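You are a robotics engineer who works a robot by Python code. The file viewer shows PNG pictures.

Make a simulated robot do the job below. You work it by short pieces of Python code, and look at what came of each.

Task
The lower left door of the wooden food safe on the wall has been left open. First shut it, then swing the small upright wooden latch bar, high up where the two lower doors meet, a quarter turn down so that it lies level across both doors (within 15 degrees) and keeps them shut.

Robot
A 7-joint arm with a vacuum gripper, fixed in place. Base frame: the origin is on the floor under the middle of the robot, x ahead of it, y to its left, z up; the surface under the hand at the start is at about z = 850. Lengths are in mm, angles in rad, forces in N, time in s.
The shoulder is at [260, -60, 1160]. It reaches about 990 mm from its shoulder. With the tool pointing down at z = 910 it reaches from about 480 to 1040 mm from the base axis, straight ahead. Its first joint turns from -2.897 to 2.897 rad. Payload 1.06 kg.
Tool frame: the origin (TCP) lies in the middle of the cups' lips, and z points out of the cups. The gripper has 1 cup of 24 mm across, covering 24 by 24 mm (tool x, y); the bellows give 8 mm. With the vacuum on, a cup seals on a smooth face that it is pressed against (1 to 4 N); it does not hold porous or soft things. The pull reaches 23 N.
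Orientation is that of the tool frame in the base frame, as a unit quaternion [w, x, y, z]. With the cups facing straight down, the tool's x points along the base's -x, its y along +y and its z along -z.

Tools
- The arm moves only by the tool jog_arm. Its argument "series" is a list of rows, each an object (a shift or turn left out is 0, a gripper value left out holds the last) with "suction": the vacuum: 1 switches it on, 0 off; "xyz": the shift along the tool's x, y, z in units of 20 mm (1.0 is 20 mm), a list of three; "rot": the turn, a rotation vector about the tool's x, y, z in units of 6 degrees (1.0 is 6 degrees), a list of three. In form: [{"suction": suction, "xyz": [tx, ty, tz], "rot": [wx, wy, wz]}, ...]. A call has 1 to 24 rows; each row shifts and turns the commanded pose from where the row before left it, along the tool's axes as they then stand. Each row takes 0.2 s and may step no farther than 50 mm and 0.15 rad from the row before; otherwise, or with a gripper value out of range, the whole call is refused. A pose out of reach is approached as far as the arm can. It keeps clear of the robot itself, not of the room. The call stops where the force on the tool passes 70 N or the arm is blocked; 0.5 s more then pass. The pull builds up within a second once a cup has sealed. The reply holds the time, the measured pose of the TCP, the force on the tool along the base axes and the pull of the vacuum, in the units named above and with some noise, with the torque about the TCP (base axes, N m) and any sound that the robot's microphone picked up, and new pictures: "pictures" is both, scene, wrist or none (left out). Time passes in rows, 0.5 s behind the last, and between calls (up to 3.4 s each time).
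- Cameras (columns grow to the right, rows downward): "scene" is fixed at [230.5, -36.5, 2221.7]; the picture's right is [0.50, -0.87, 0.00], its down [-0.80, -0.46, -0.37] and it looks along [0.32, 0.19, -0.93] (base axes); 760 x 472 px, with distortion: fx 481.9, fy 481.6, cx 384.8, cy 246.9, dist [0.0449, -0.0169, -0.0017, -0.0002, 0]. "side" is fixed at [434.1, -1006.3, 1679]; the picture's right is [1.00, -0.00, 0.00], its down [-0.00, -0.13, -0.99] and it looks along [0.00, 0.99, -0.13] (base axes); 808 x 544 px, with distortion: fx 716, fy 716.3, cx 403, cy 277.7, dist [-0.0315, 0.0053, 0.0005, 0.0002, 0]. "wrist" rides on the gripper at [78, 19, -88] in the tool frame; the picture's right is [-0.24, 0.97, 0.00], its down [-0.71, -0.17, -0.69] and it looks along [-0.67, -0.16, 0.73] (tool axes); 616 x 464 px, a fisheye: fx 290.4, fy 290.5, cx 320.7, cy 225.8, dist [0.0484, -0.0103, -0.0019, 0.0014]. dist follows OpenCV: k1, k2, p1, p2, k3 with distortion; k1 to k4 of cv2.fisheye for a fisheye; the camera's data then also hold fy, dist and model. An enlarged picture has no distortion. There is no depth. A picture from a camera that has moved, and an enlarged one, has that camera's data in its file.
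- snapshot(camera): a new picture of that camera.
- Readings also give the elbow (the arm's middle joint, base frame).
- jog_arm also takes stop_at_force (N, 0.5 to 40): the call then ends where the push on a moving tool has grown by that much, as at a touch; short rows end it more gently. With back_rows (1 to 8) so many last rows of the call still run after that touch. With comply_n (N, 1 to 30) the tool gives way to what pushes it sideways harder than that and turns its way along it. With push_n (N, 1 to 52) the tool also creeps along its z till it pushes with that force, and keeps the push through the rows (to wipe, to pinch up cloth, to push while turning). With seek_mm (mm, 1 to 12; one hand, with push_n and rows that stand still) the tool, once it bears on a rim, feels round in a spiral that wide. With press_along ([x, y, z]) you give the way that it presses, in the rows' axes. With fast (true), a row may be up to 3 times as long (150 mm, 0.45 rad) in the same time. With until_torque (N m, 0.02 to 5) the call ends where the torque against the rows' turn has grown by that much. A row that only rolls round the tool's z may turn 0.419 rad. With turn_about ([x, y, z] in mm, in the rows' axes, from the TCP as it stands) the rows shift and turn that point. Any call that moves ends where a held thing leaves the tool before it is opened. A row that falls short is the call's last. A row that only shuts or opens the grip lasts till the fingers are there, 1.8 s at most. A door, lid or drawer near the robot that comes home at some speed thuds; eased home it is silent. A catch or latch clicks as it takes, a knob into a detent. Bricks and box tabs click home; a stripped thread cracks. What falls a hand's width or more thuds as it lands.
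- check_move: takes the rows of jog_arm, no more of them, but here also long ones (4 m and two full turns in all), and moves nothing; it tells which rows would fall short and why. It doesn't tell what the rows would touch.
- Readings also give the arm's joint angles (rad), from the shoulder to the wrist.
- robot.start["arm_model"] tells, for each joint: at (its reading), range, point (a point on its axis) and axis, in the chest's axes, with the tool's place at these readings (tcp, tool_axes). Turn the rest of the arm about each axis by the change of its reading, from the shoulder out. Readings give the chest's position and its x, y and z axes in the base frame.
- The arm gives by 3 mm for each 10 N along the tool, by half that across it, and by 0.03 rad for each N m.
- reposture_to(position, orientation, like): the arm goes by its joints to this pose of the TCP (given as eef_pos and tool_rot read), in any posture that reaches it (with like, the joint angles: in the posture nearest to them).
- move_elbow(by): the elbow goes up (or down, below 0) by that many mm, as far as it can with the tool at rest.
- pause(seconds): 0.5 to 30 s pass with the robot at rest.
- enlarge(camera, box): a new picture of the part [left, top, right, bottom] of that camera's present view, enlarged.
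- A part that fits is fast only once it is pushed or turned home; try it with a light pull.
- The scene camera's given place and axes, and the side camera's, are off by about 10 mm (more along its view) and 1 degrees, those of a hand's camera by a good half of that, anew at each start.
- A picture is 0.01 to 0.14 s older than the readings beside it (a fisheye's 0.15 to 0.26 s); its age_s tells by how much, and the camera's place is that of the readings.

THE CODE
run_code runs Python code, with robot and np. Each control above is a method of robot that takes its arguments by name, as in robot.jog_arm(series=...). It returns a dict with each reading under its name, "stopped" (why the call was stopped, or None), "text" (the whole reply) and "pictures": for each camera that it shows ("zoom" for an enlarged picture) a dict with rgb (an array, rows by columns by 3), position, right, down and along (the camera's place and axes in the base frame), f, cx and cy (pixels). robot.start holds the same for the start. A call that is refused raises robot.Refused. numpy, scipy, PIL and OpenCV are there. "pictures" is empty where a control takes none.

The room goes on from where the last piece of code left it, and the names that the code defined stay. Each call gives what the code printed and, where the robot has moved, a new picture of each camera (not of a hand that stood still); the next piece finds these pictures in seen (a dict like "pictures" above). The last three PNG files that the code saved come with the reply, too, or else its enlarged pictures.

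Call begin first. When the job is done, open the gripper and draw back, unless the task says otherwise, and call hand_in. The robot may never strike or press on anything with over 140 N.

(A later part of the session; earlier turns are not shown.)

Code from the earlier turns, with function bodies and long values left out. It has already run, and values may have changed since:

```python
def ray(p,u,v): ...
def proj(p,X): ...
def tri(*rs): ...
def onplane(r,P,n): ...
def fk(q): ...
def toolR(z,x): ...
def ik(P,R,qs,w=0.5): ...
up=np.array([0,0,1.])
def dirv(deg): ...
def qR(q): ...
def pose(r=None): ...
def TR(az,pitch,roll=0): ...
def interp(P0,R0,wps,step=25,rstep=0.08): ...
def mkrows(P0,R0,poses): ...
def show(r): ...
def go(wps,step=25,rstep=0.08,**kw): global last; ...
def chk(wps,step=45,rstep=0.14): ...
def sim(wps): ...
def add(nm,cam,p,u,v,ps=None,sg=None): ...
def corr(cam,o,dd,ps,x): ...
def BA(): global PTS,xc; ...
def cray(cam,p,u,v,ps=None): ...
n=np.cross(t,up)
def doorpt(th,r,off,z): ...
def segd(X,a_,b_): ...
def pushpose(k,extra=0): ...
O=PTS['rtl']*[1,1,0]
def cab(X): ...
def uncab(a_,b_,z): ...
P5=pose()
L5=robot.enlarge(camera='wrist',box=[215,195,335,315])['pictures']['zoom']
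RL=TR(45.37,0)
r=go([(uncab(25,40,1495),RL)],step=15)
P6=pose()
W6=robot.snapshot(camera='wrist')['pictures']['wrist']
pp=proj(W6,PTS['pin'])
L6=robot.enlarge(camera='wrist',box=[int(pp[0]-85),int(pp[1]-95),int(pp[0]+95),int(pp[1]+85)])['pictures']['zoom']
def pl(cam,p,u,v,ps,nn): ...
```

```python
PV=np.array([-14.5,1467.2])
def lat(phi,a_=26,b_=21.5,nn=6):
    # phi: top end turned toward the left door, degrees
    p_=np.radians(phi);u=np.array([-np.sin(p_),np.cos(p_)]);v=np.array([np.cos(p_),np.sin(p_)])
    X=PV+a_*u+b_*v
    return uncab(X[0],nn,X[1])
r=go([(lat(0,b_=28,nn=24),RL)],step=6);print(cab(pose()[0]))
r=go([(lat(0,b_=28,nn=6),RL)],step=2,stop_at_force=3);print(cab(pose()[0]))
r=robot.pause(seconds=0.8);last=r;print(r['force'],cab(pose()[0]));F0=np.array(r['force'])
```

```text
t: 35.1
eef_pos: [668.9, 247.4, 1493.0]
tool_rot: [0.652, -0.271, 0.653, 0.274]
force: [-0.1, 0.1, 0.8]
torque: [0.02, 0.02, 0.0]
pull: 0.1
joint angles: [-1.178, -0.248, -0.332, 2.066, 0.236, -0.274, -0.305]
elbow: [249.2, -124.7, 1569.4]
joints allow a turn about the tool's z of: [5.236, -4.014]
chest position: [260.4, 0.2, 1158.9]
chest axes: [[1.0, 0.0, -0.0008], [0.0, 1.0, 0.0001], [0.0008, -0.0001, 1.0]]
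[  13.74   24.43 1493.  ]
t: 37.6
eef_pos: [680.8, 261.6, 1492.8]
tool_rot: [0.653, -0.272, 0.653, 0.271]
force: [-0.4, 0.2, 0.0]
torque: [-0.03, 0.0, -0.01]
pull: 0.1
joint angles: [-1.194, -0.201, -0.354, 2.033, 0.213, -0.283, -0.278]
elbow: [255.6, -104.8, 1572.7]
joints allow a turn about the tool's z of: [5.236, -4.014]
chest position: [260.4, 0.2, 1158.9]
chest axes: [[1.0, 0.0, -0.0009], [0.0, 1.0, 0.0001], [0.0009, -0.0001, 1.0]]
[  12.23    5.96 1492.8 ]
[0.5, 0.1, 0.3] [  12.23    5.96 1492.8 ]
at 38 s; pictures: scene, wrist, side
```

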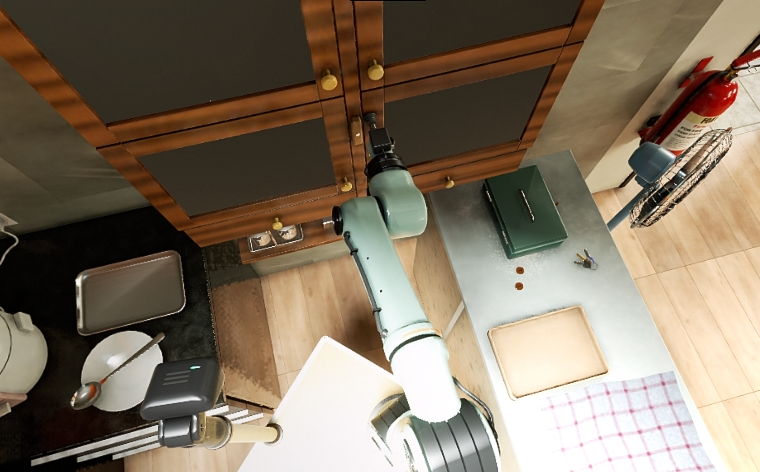

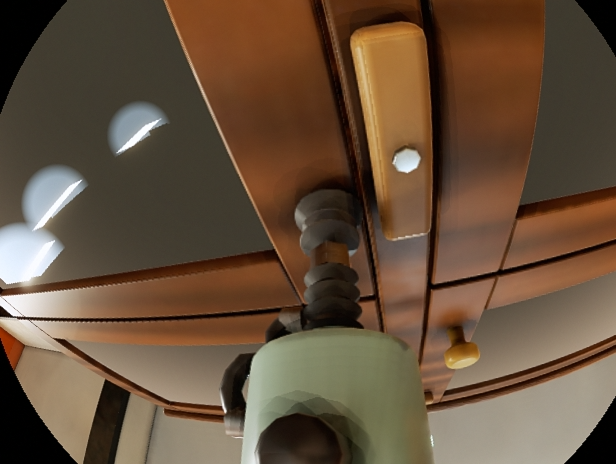

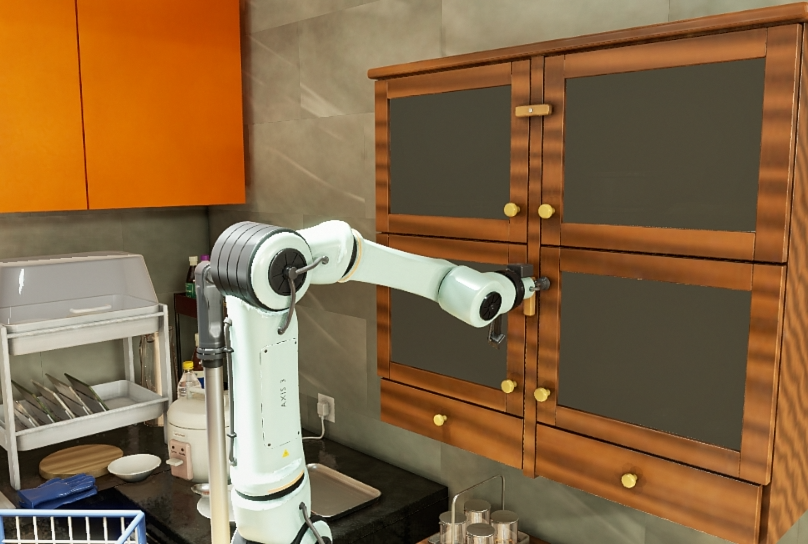

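```python
Rc=pose()[1]
r=go([(lat(p_),Rc) for p_ in (0,5,10,15,20)],step=1.5,stop_at_force=5);print(cab(pose()[0]))
r=robot.pause(seconds=0.6);last=r;print(r['force'],cab(pose()[0]))
```

```text
t: 41.2
eef_pos: [671.8, 272.0, 1497.9]
tool_rot: [0.654, -0.272, 0.653, 0.269]
force: [0.4, -0.8, 0.5]
torque: [0.04, 0.0, 0.0]
pull: 0.1
joint angles: [-1.119, -0.197, -0.257, 2.005, 0.314, -0.262, -0.358]
elbow: [248.4, -102.5, 1573.6]
joints allow a turn about the tool's z of: [5.236, -4.014]
chest position: [260.4, 0.2, 1158.9]
chest axes: [[1.0, 0.0, -0.0009], [0.0, 1.0, 0.0001], [0.0009, -0.0001, 1.0]]
[  -1.48    4.89 1497.9 ]
[-0.2, -1.1, 0.0] [  -1.34    4.89 1497.9 ]
at 42 s; pictures: scene, wrist, side
```

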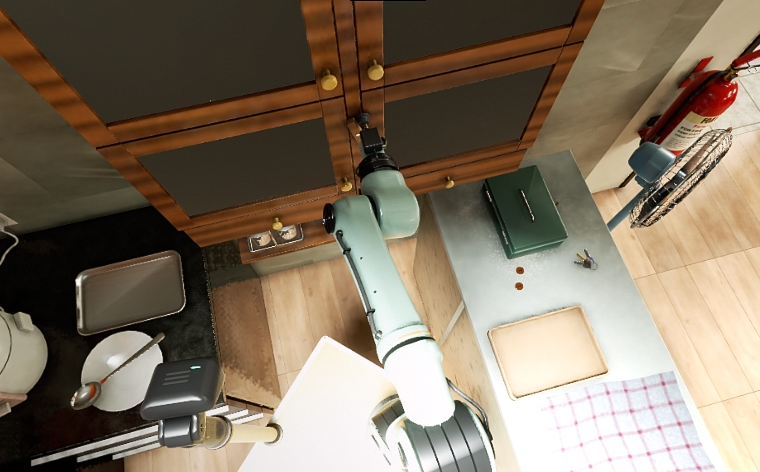

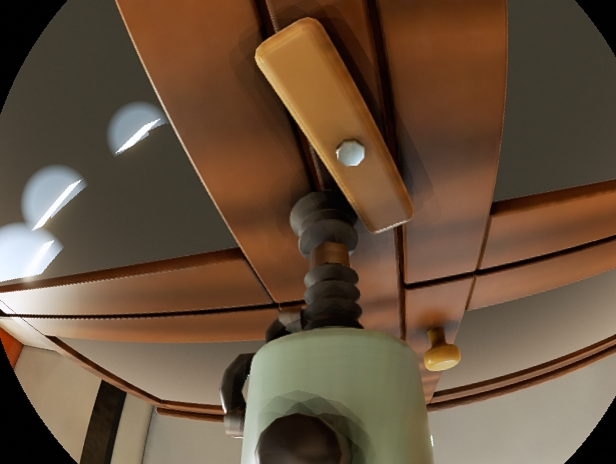

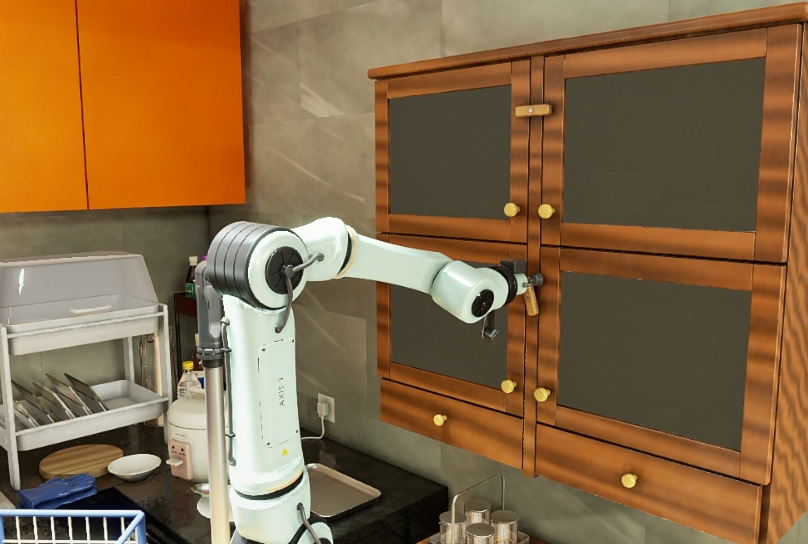

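```python
Rc=pose()[1]
r=go([(lat(p_),Rc) for p_ in np.arange(24,80.1,4)],step=3,stop_at_force=5);print(cab(pose()[0]))
r=robot.pause(seconds=0.6);last=r;print(r['force'],cab(pose()[0]))
P7=pose();L7=robot.enlarge(camera='wrist',box=[120,70,400,290])['pictures']['zoom']
```

```text
t: 45.4
eef_pos: [646.4, 295.8, 1492.9]
tool_rot: [0.653, -0.273, 0.653, 0.27]
force: [0.5, -0.7, 0.9]
torque: [0.0, -0.02, -0.01]
pull: 0.1
joint angles: [-0.986, -0.187, -0.07, 1.991, 0.517, -0.269, -0.517]
elbow: [239.1, -91.3, 1573.4]
joints allow a turn about the tool's z of: [5.061, -4.014]
chest position: [260.4, 0.3, 1159.0]
chest axes: [[1.0, 0.0, -0.0008], [0.0, 1.0, 0.0], [0.0008, 0.0, 1.0]]
[ -36.27    5.79 1492.9 ]
[0.5, -0.6, 0.4] [ -36.13    5.79 1493.1 ]
at 46 s; pictures: scene, wrist, side, 056_zoom.png
```

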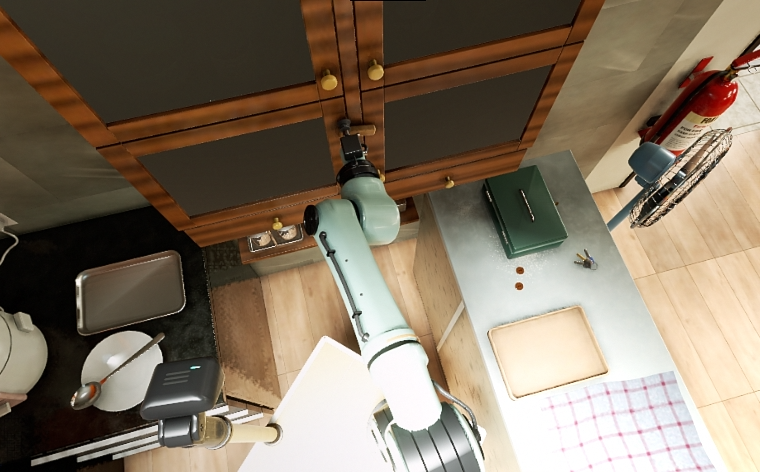

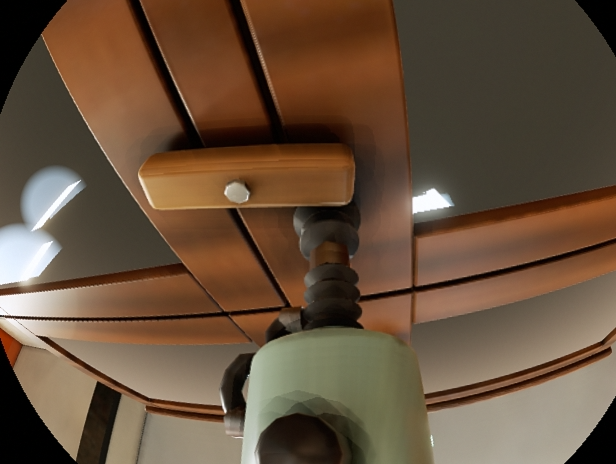

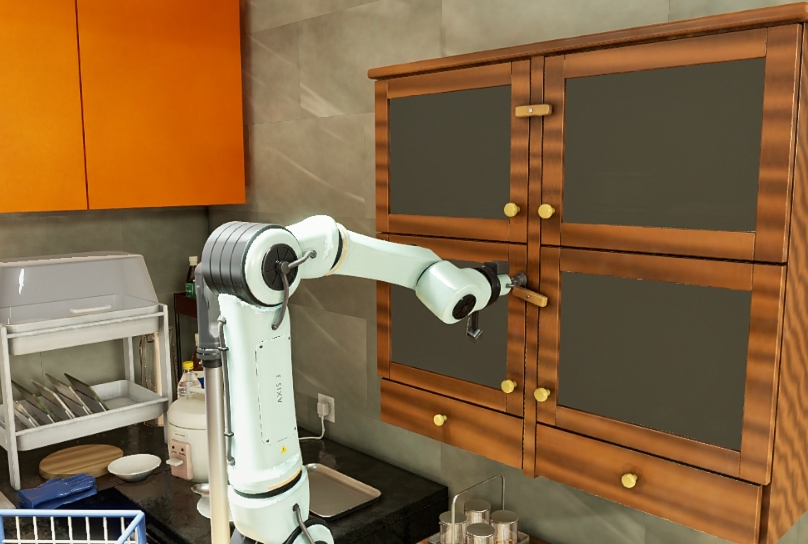

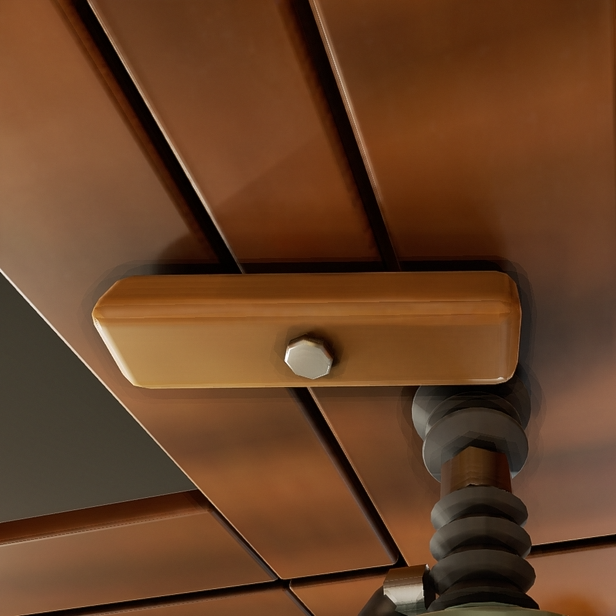

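```python
def tilt(p,ps,uv1,uv2,nn,cam='wrist'):
    a_=pl(cam,p,*uv1,ps,nn);b_=pl(cam,p,*uv2,ps,nn)
    return a_,b_,round(float(np.degrees(np.arctan2(b_[2]-a_[2],abs(b_[0]-a_[0])))),1)
print(tilt(L7,P7,(145,388),(497,384),15))
print(tilt(L7,P7,(135,275),(497,271),3))
print('door rail',tilt(L7,P7,(10,522),(190,491),1))
print('pin',pl('wrist',L7,308,359,P7,17.8))
```

```text
(array([  17.34,   15.  , 1468.06]), array([ -44.35,   15.  , 1481.53]), 12.3)
(array([  14.23,    3.  , 1452.59]), array([ -47.75,    3.  , 1466.36]), 12.5)
door rail (array([  99.31,    1.  , 1511.02]), array([  41.9 ,    1.  , 1510.23]), -0.8)
pin [ -15.42   17.8  1466.99]
at 46 s; pictures: none, as the robot has not moved
```

```python
Rc=pose()[1]
r=go([(lat(p_),Rc) for p_ in (83,86,89,92.5)],step=1.2,stop_at_force=4);print(cab(pose()[0]))
r=robot.pause(seconds=0.6);last=r;print(r['force'],cab(pose()[0]))
P8=pose();L8=robot.enlarge(camera='wrist',box=[120,70,400,290])['pictures']['zoom']
```

```text
t: 48.0
eef_pos: [640.7, 300.5, 1487.9]
tool_rot: [0.653, -0.272, 0.653, 0.272]
force: [-0.5, 0.4, 1.2]
torque: [-0.03, 0.01, 0.0]
pull: 0.1
joint angles: [-0.981, -0.185, -0.051, 2.004, 0.534, -0.288, -0.529]
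elbow: [244.6, -90.5, 1575.1]
joints allow a turn about the tool's z of: [5.061, -4.014]
chest position: [260.3, 0.3, 1159.0]
chest axes: [[1.0, 0.0, -0.0008], [0.0, 1.0, 0.0], [0.0008, 0.0, 1.0]]
[ -43.63    6.45 1487.9 ]
[-0.5, -0.4, 1.4] [ -43.56    6.52 1487.9 ]
at 49 s; pictures: scene, wrist, side, 060_zoom.png
```

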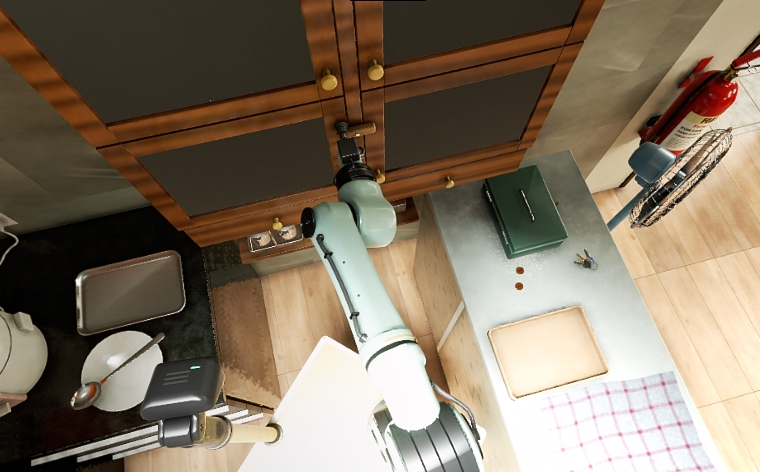

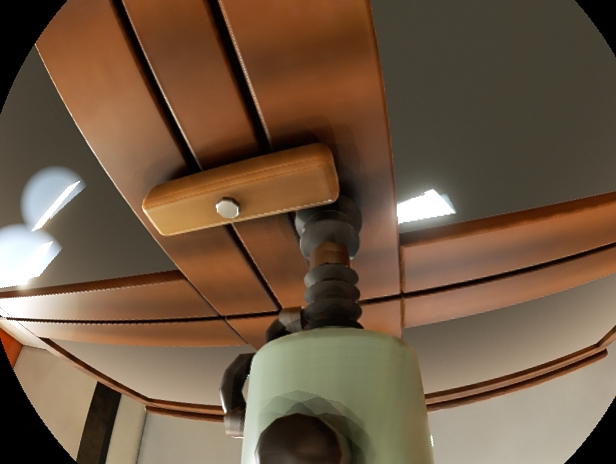

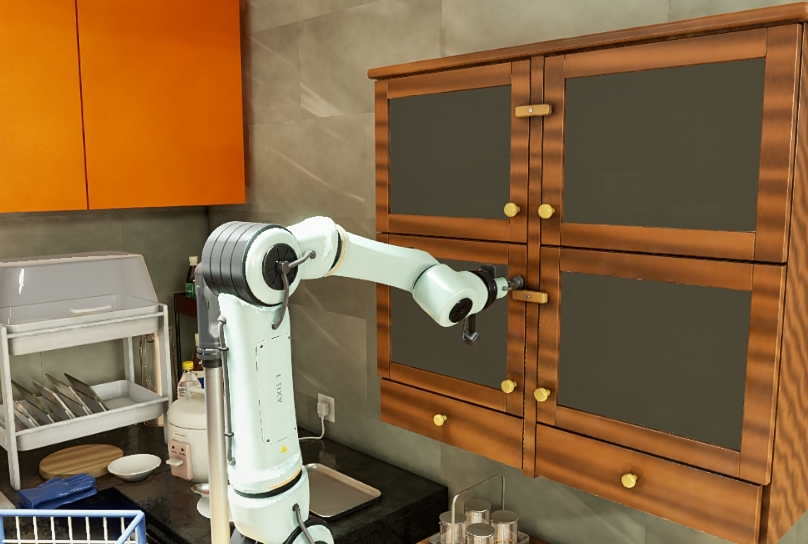

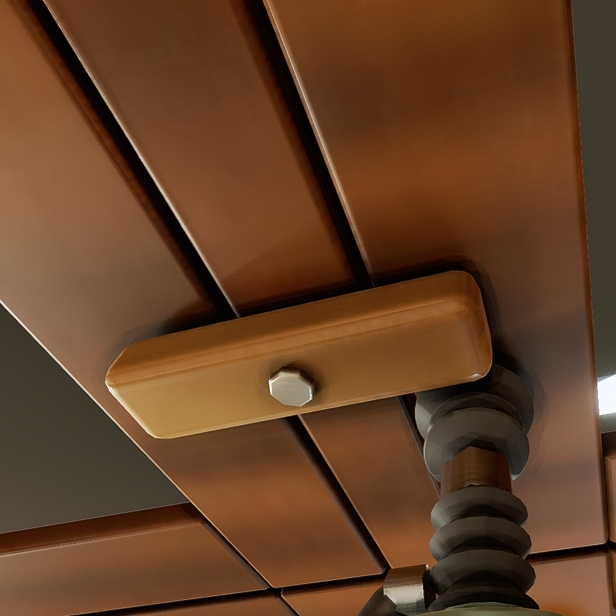

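```python
print(tilt(L8,P8,(165,438),(475,380),15))
print(tilt(L8,P8,(140,340),(450,270),3))
Pn,Rc=pose()
r=go([(Pn+up*9+n*0.5,Rc)],step=2,stop_at_force=5)
Pn,Rc=pose()
r=go([(Pn+n*24,Rc)],step=5,stop_at_force=5)
r=go([(uncab(-15,90,1500),Rc)],step=12);print(cab(pose()[0]))
r=robot.pause(seconds=2);last=r
P9=pose();L9=robot.enlarge(camera='wrist',box=[200,20,420,200])['pictures']['zoom']
```

```text
(array([  16.89,   15.  , 1475.13]), array([ -46.93,   15.  , 1474.62]), -0.5)
(array([  17.2 ,    3.  , 1459.26]), array([ -46.03,    3.  , 1458.72]), -0.5)
t: 50.0
eef_pos: [640.7, 299.2, 1496.7]
tool_rot: [0.653, -0.272, 0.653, 0.271]
force: [0.1, -0.5, 0.6]
torque: [0.0, -0.02, -0.04]
pull: 0.1
joint angles: [-0.953, -0.192, -0.03, 1.979, 0.565, -0.255, -0.56]
elbow: [235.0, -94.7, 1572.7]
joints allow a turn about the tool's z of: [5.061, -4.014]
chest position: [260.4, 0.3, 1159.0]
chest axes: [[1.0, 0.0, -0.0008], [0.0, 1.0, 0.0], [0.0008, 0.0, 1.0]]
t: 51.4
eef_pos: [624.6, 281.6, 1497.1]
tool_rot: [0.653, -0.273, 0.653, 0.27]
force: [1.0, 0.2, 0.0]
torque: [-0.01, 0.01, 0.03]
pull: 0.1
joint angles: [-0.969, -0.25, -0.04, 2.018, 0.632, -0.243, -0.63]
elbow: [226.4, -113.1, 1567.4]
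joints allow a turn about the tool's z of: [5.061, -4.014]
chest position: [260.4, 0.2, 1159.0]
chest axes: [[1.0, 0.0, -0.0008], [0.0, 1.0, 0.0001], [0.0008, -0.0001, 1.0]]
t: 53.0
eef_pos: [601.9, 220.9, 1499.2]
tool_rot: [0.653, -0.273, 0.653, 0.27]
force: [0.0, 0.0, 0.6]
torque: [-0.03, -0.01, 0.03]
pull: 0.1
joint angles: [-0.958, -0.405, -0.075, 2.124, 0.593, -0.183, -0.618]
elbow: [191.4, -163.6, 1554.9]
joints allow a turn about the tool's z of: [5.236, -4.189]
chest position: [260.3, 0.1, 1159.0]
chest axes: [[1.0, 0.0001, -0.0008], [-0.0001, 1.0, 0.0002], [0.0008, -0.0002, 1.0]]
[ -15.32   90.36 1499.2 ]
at 55 s; pictures: scene, wrist, side, 066_zoom.png
```

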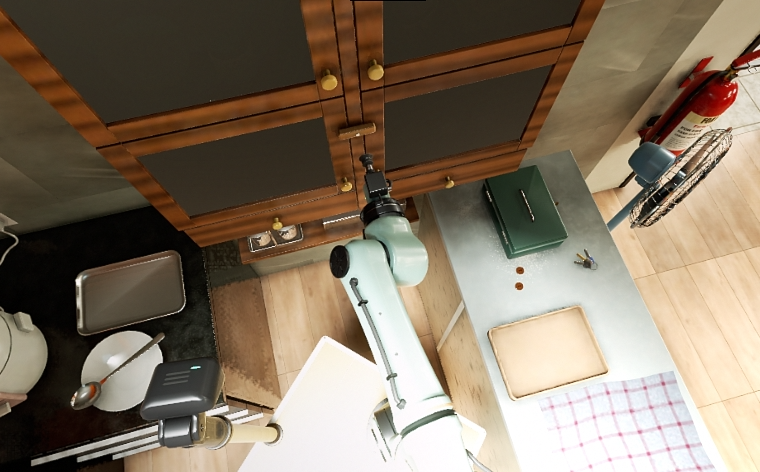

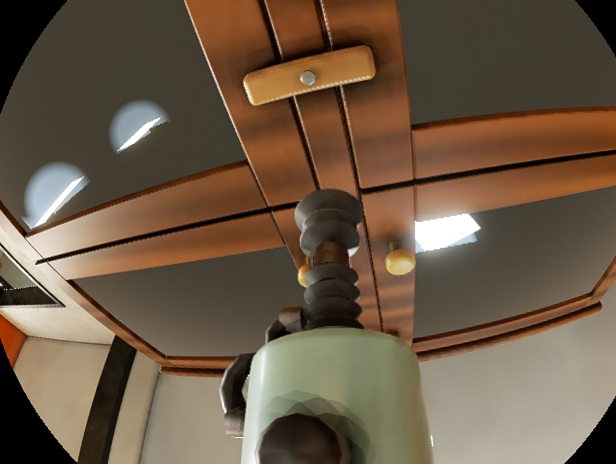

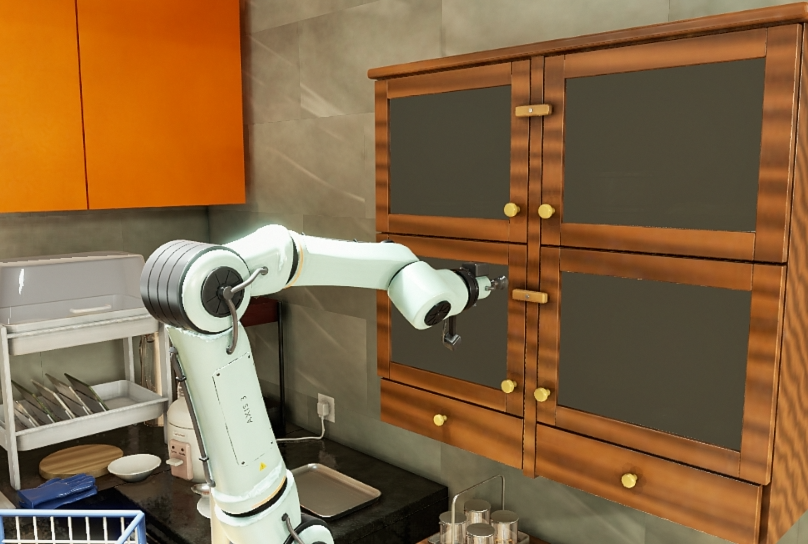

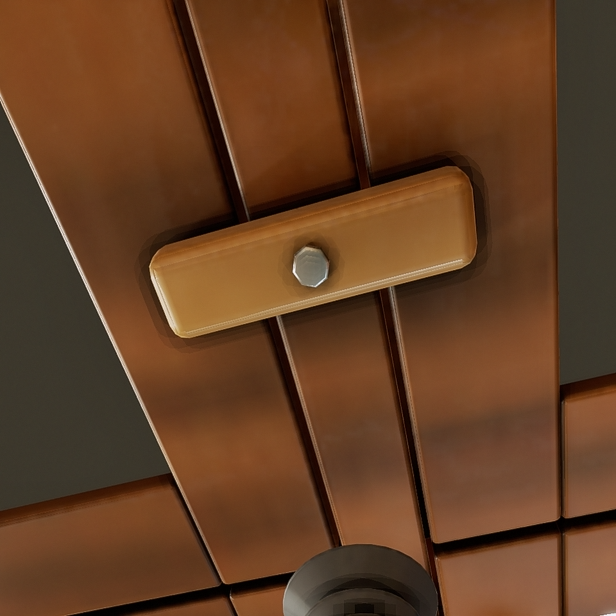

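```python
print(tilt(L9,P9,(190,337),(462,268),15))
wps=[(uncab(70,190,1480),TR(40,12))];chk(wps)
r=go(wps,step=15,rstep=0.04)
r=robot.jog_arm(series=[{'suction':0}]);last=r
r=robot.pause(seconds=5);last=r;print(r['force'],r['pull'],cab(pose()[0]))
K3=robot.enlarge(camera='side',box=[470,220,580,430])['pictures']['zoom']
K4=robot.enlarge(camera='scene',box=[300,80,410,170])['pictures']['zoom']
```

```text
(array([  15.92,   15.  , 1476.02]), array([ -45.94,   15.  , 1475.84]), -0.2)
3 every row is in reach
t: 57.2
eef_pos: [589.9, 90.2, 1481.7]
tool_rot: [0.592, -0.267, 0.728, 0.218]
force: [0.5, 0.7, 0.1]
torque: [0.0, -0.04, 0.02]
pull: 0.0
joint angles: [-0.651, -0.599, -0.093, 2.178, 0.534, 0.234, -0.6]
elbow: [104.0, -183.2, 1522.4]
joints allow a turn about the tool's z of: [4.189, -4.189]
chest position: [260.2, -0.1, 1159.0]
chest axes: [[1.0, 0.0, -0.0007], [0.0, 1.0, 0.0004], [0.0007, -0.0004, 1.0]]
[-0.1, -0.1, -0.8] 0.1 [  67.9   190.88 1479.8 ]
at 63 s; pictures: scene, wrist, side, 072_zoom.png, 073_zoom.png
```

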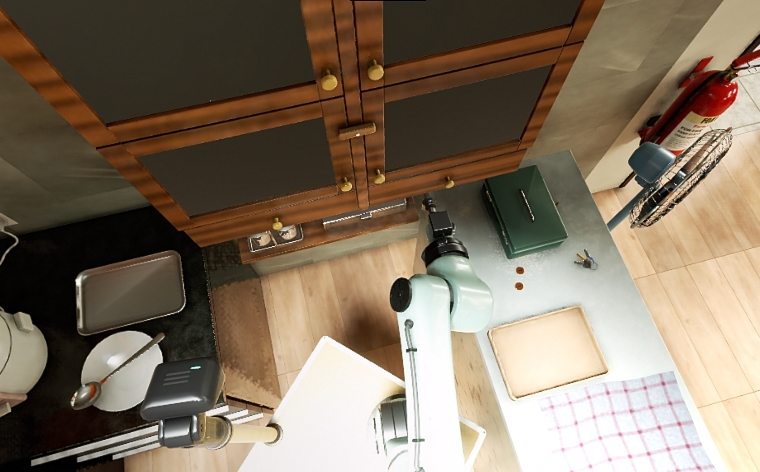

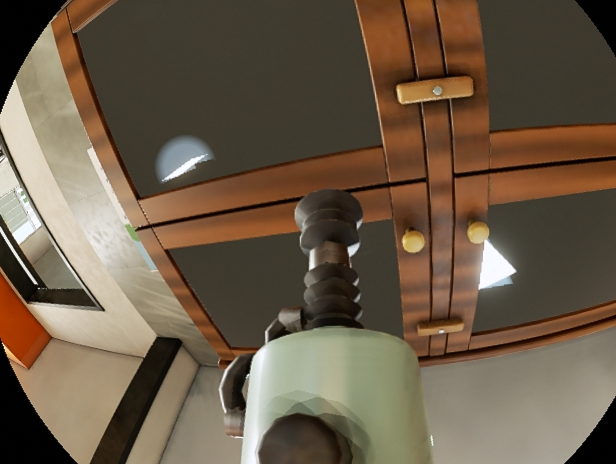

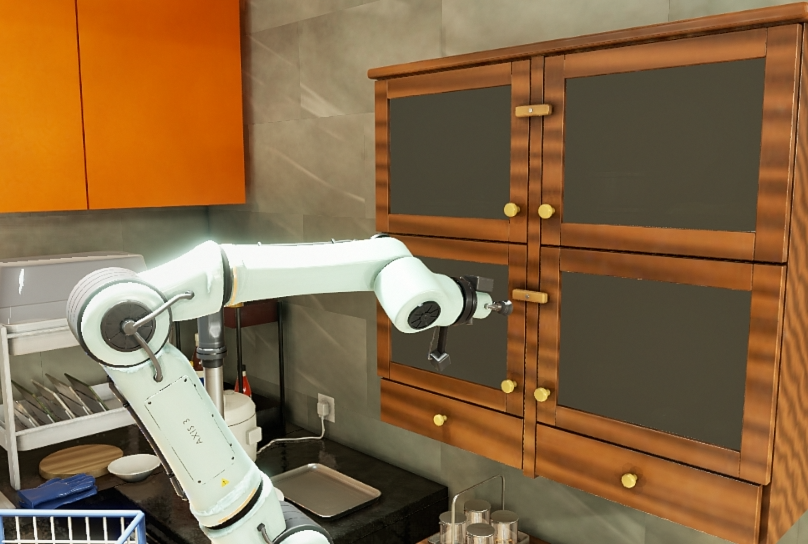

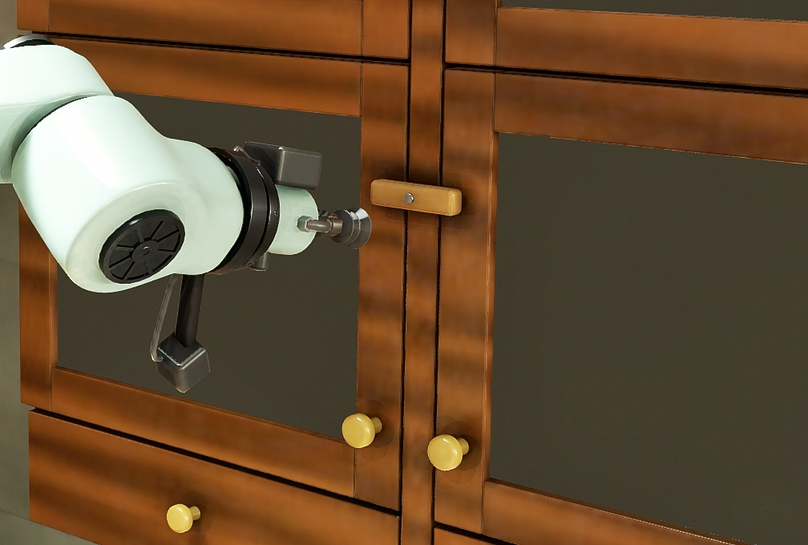

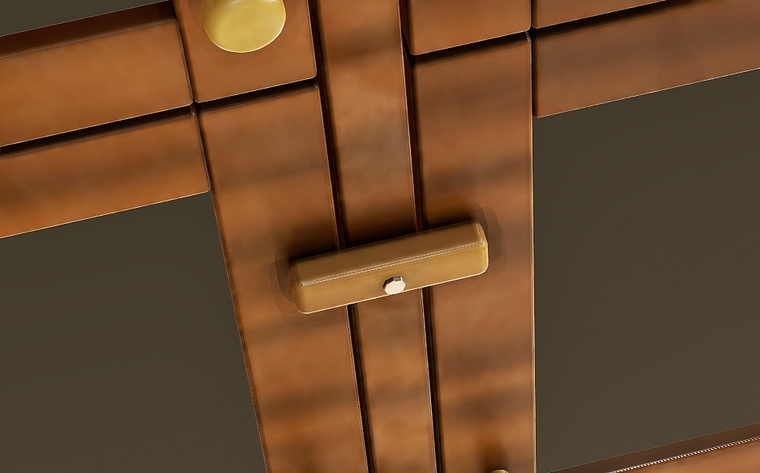

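Request:
hand_in()

```text
Handed in.
```

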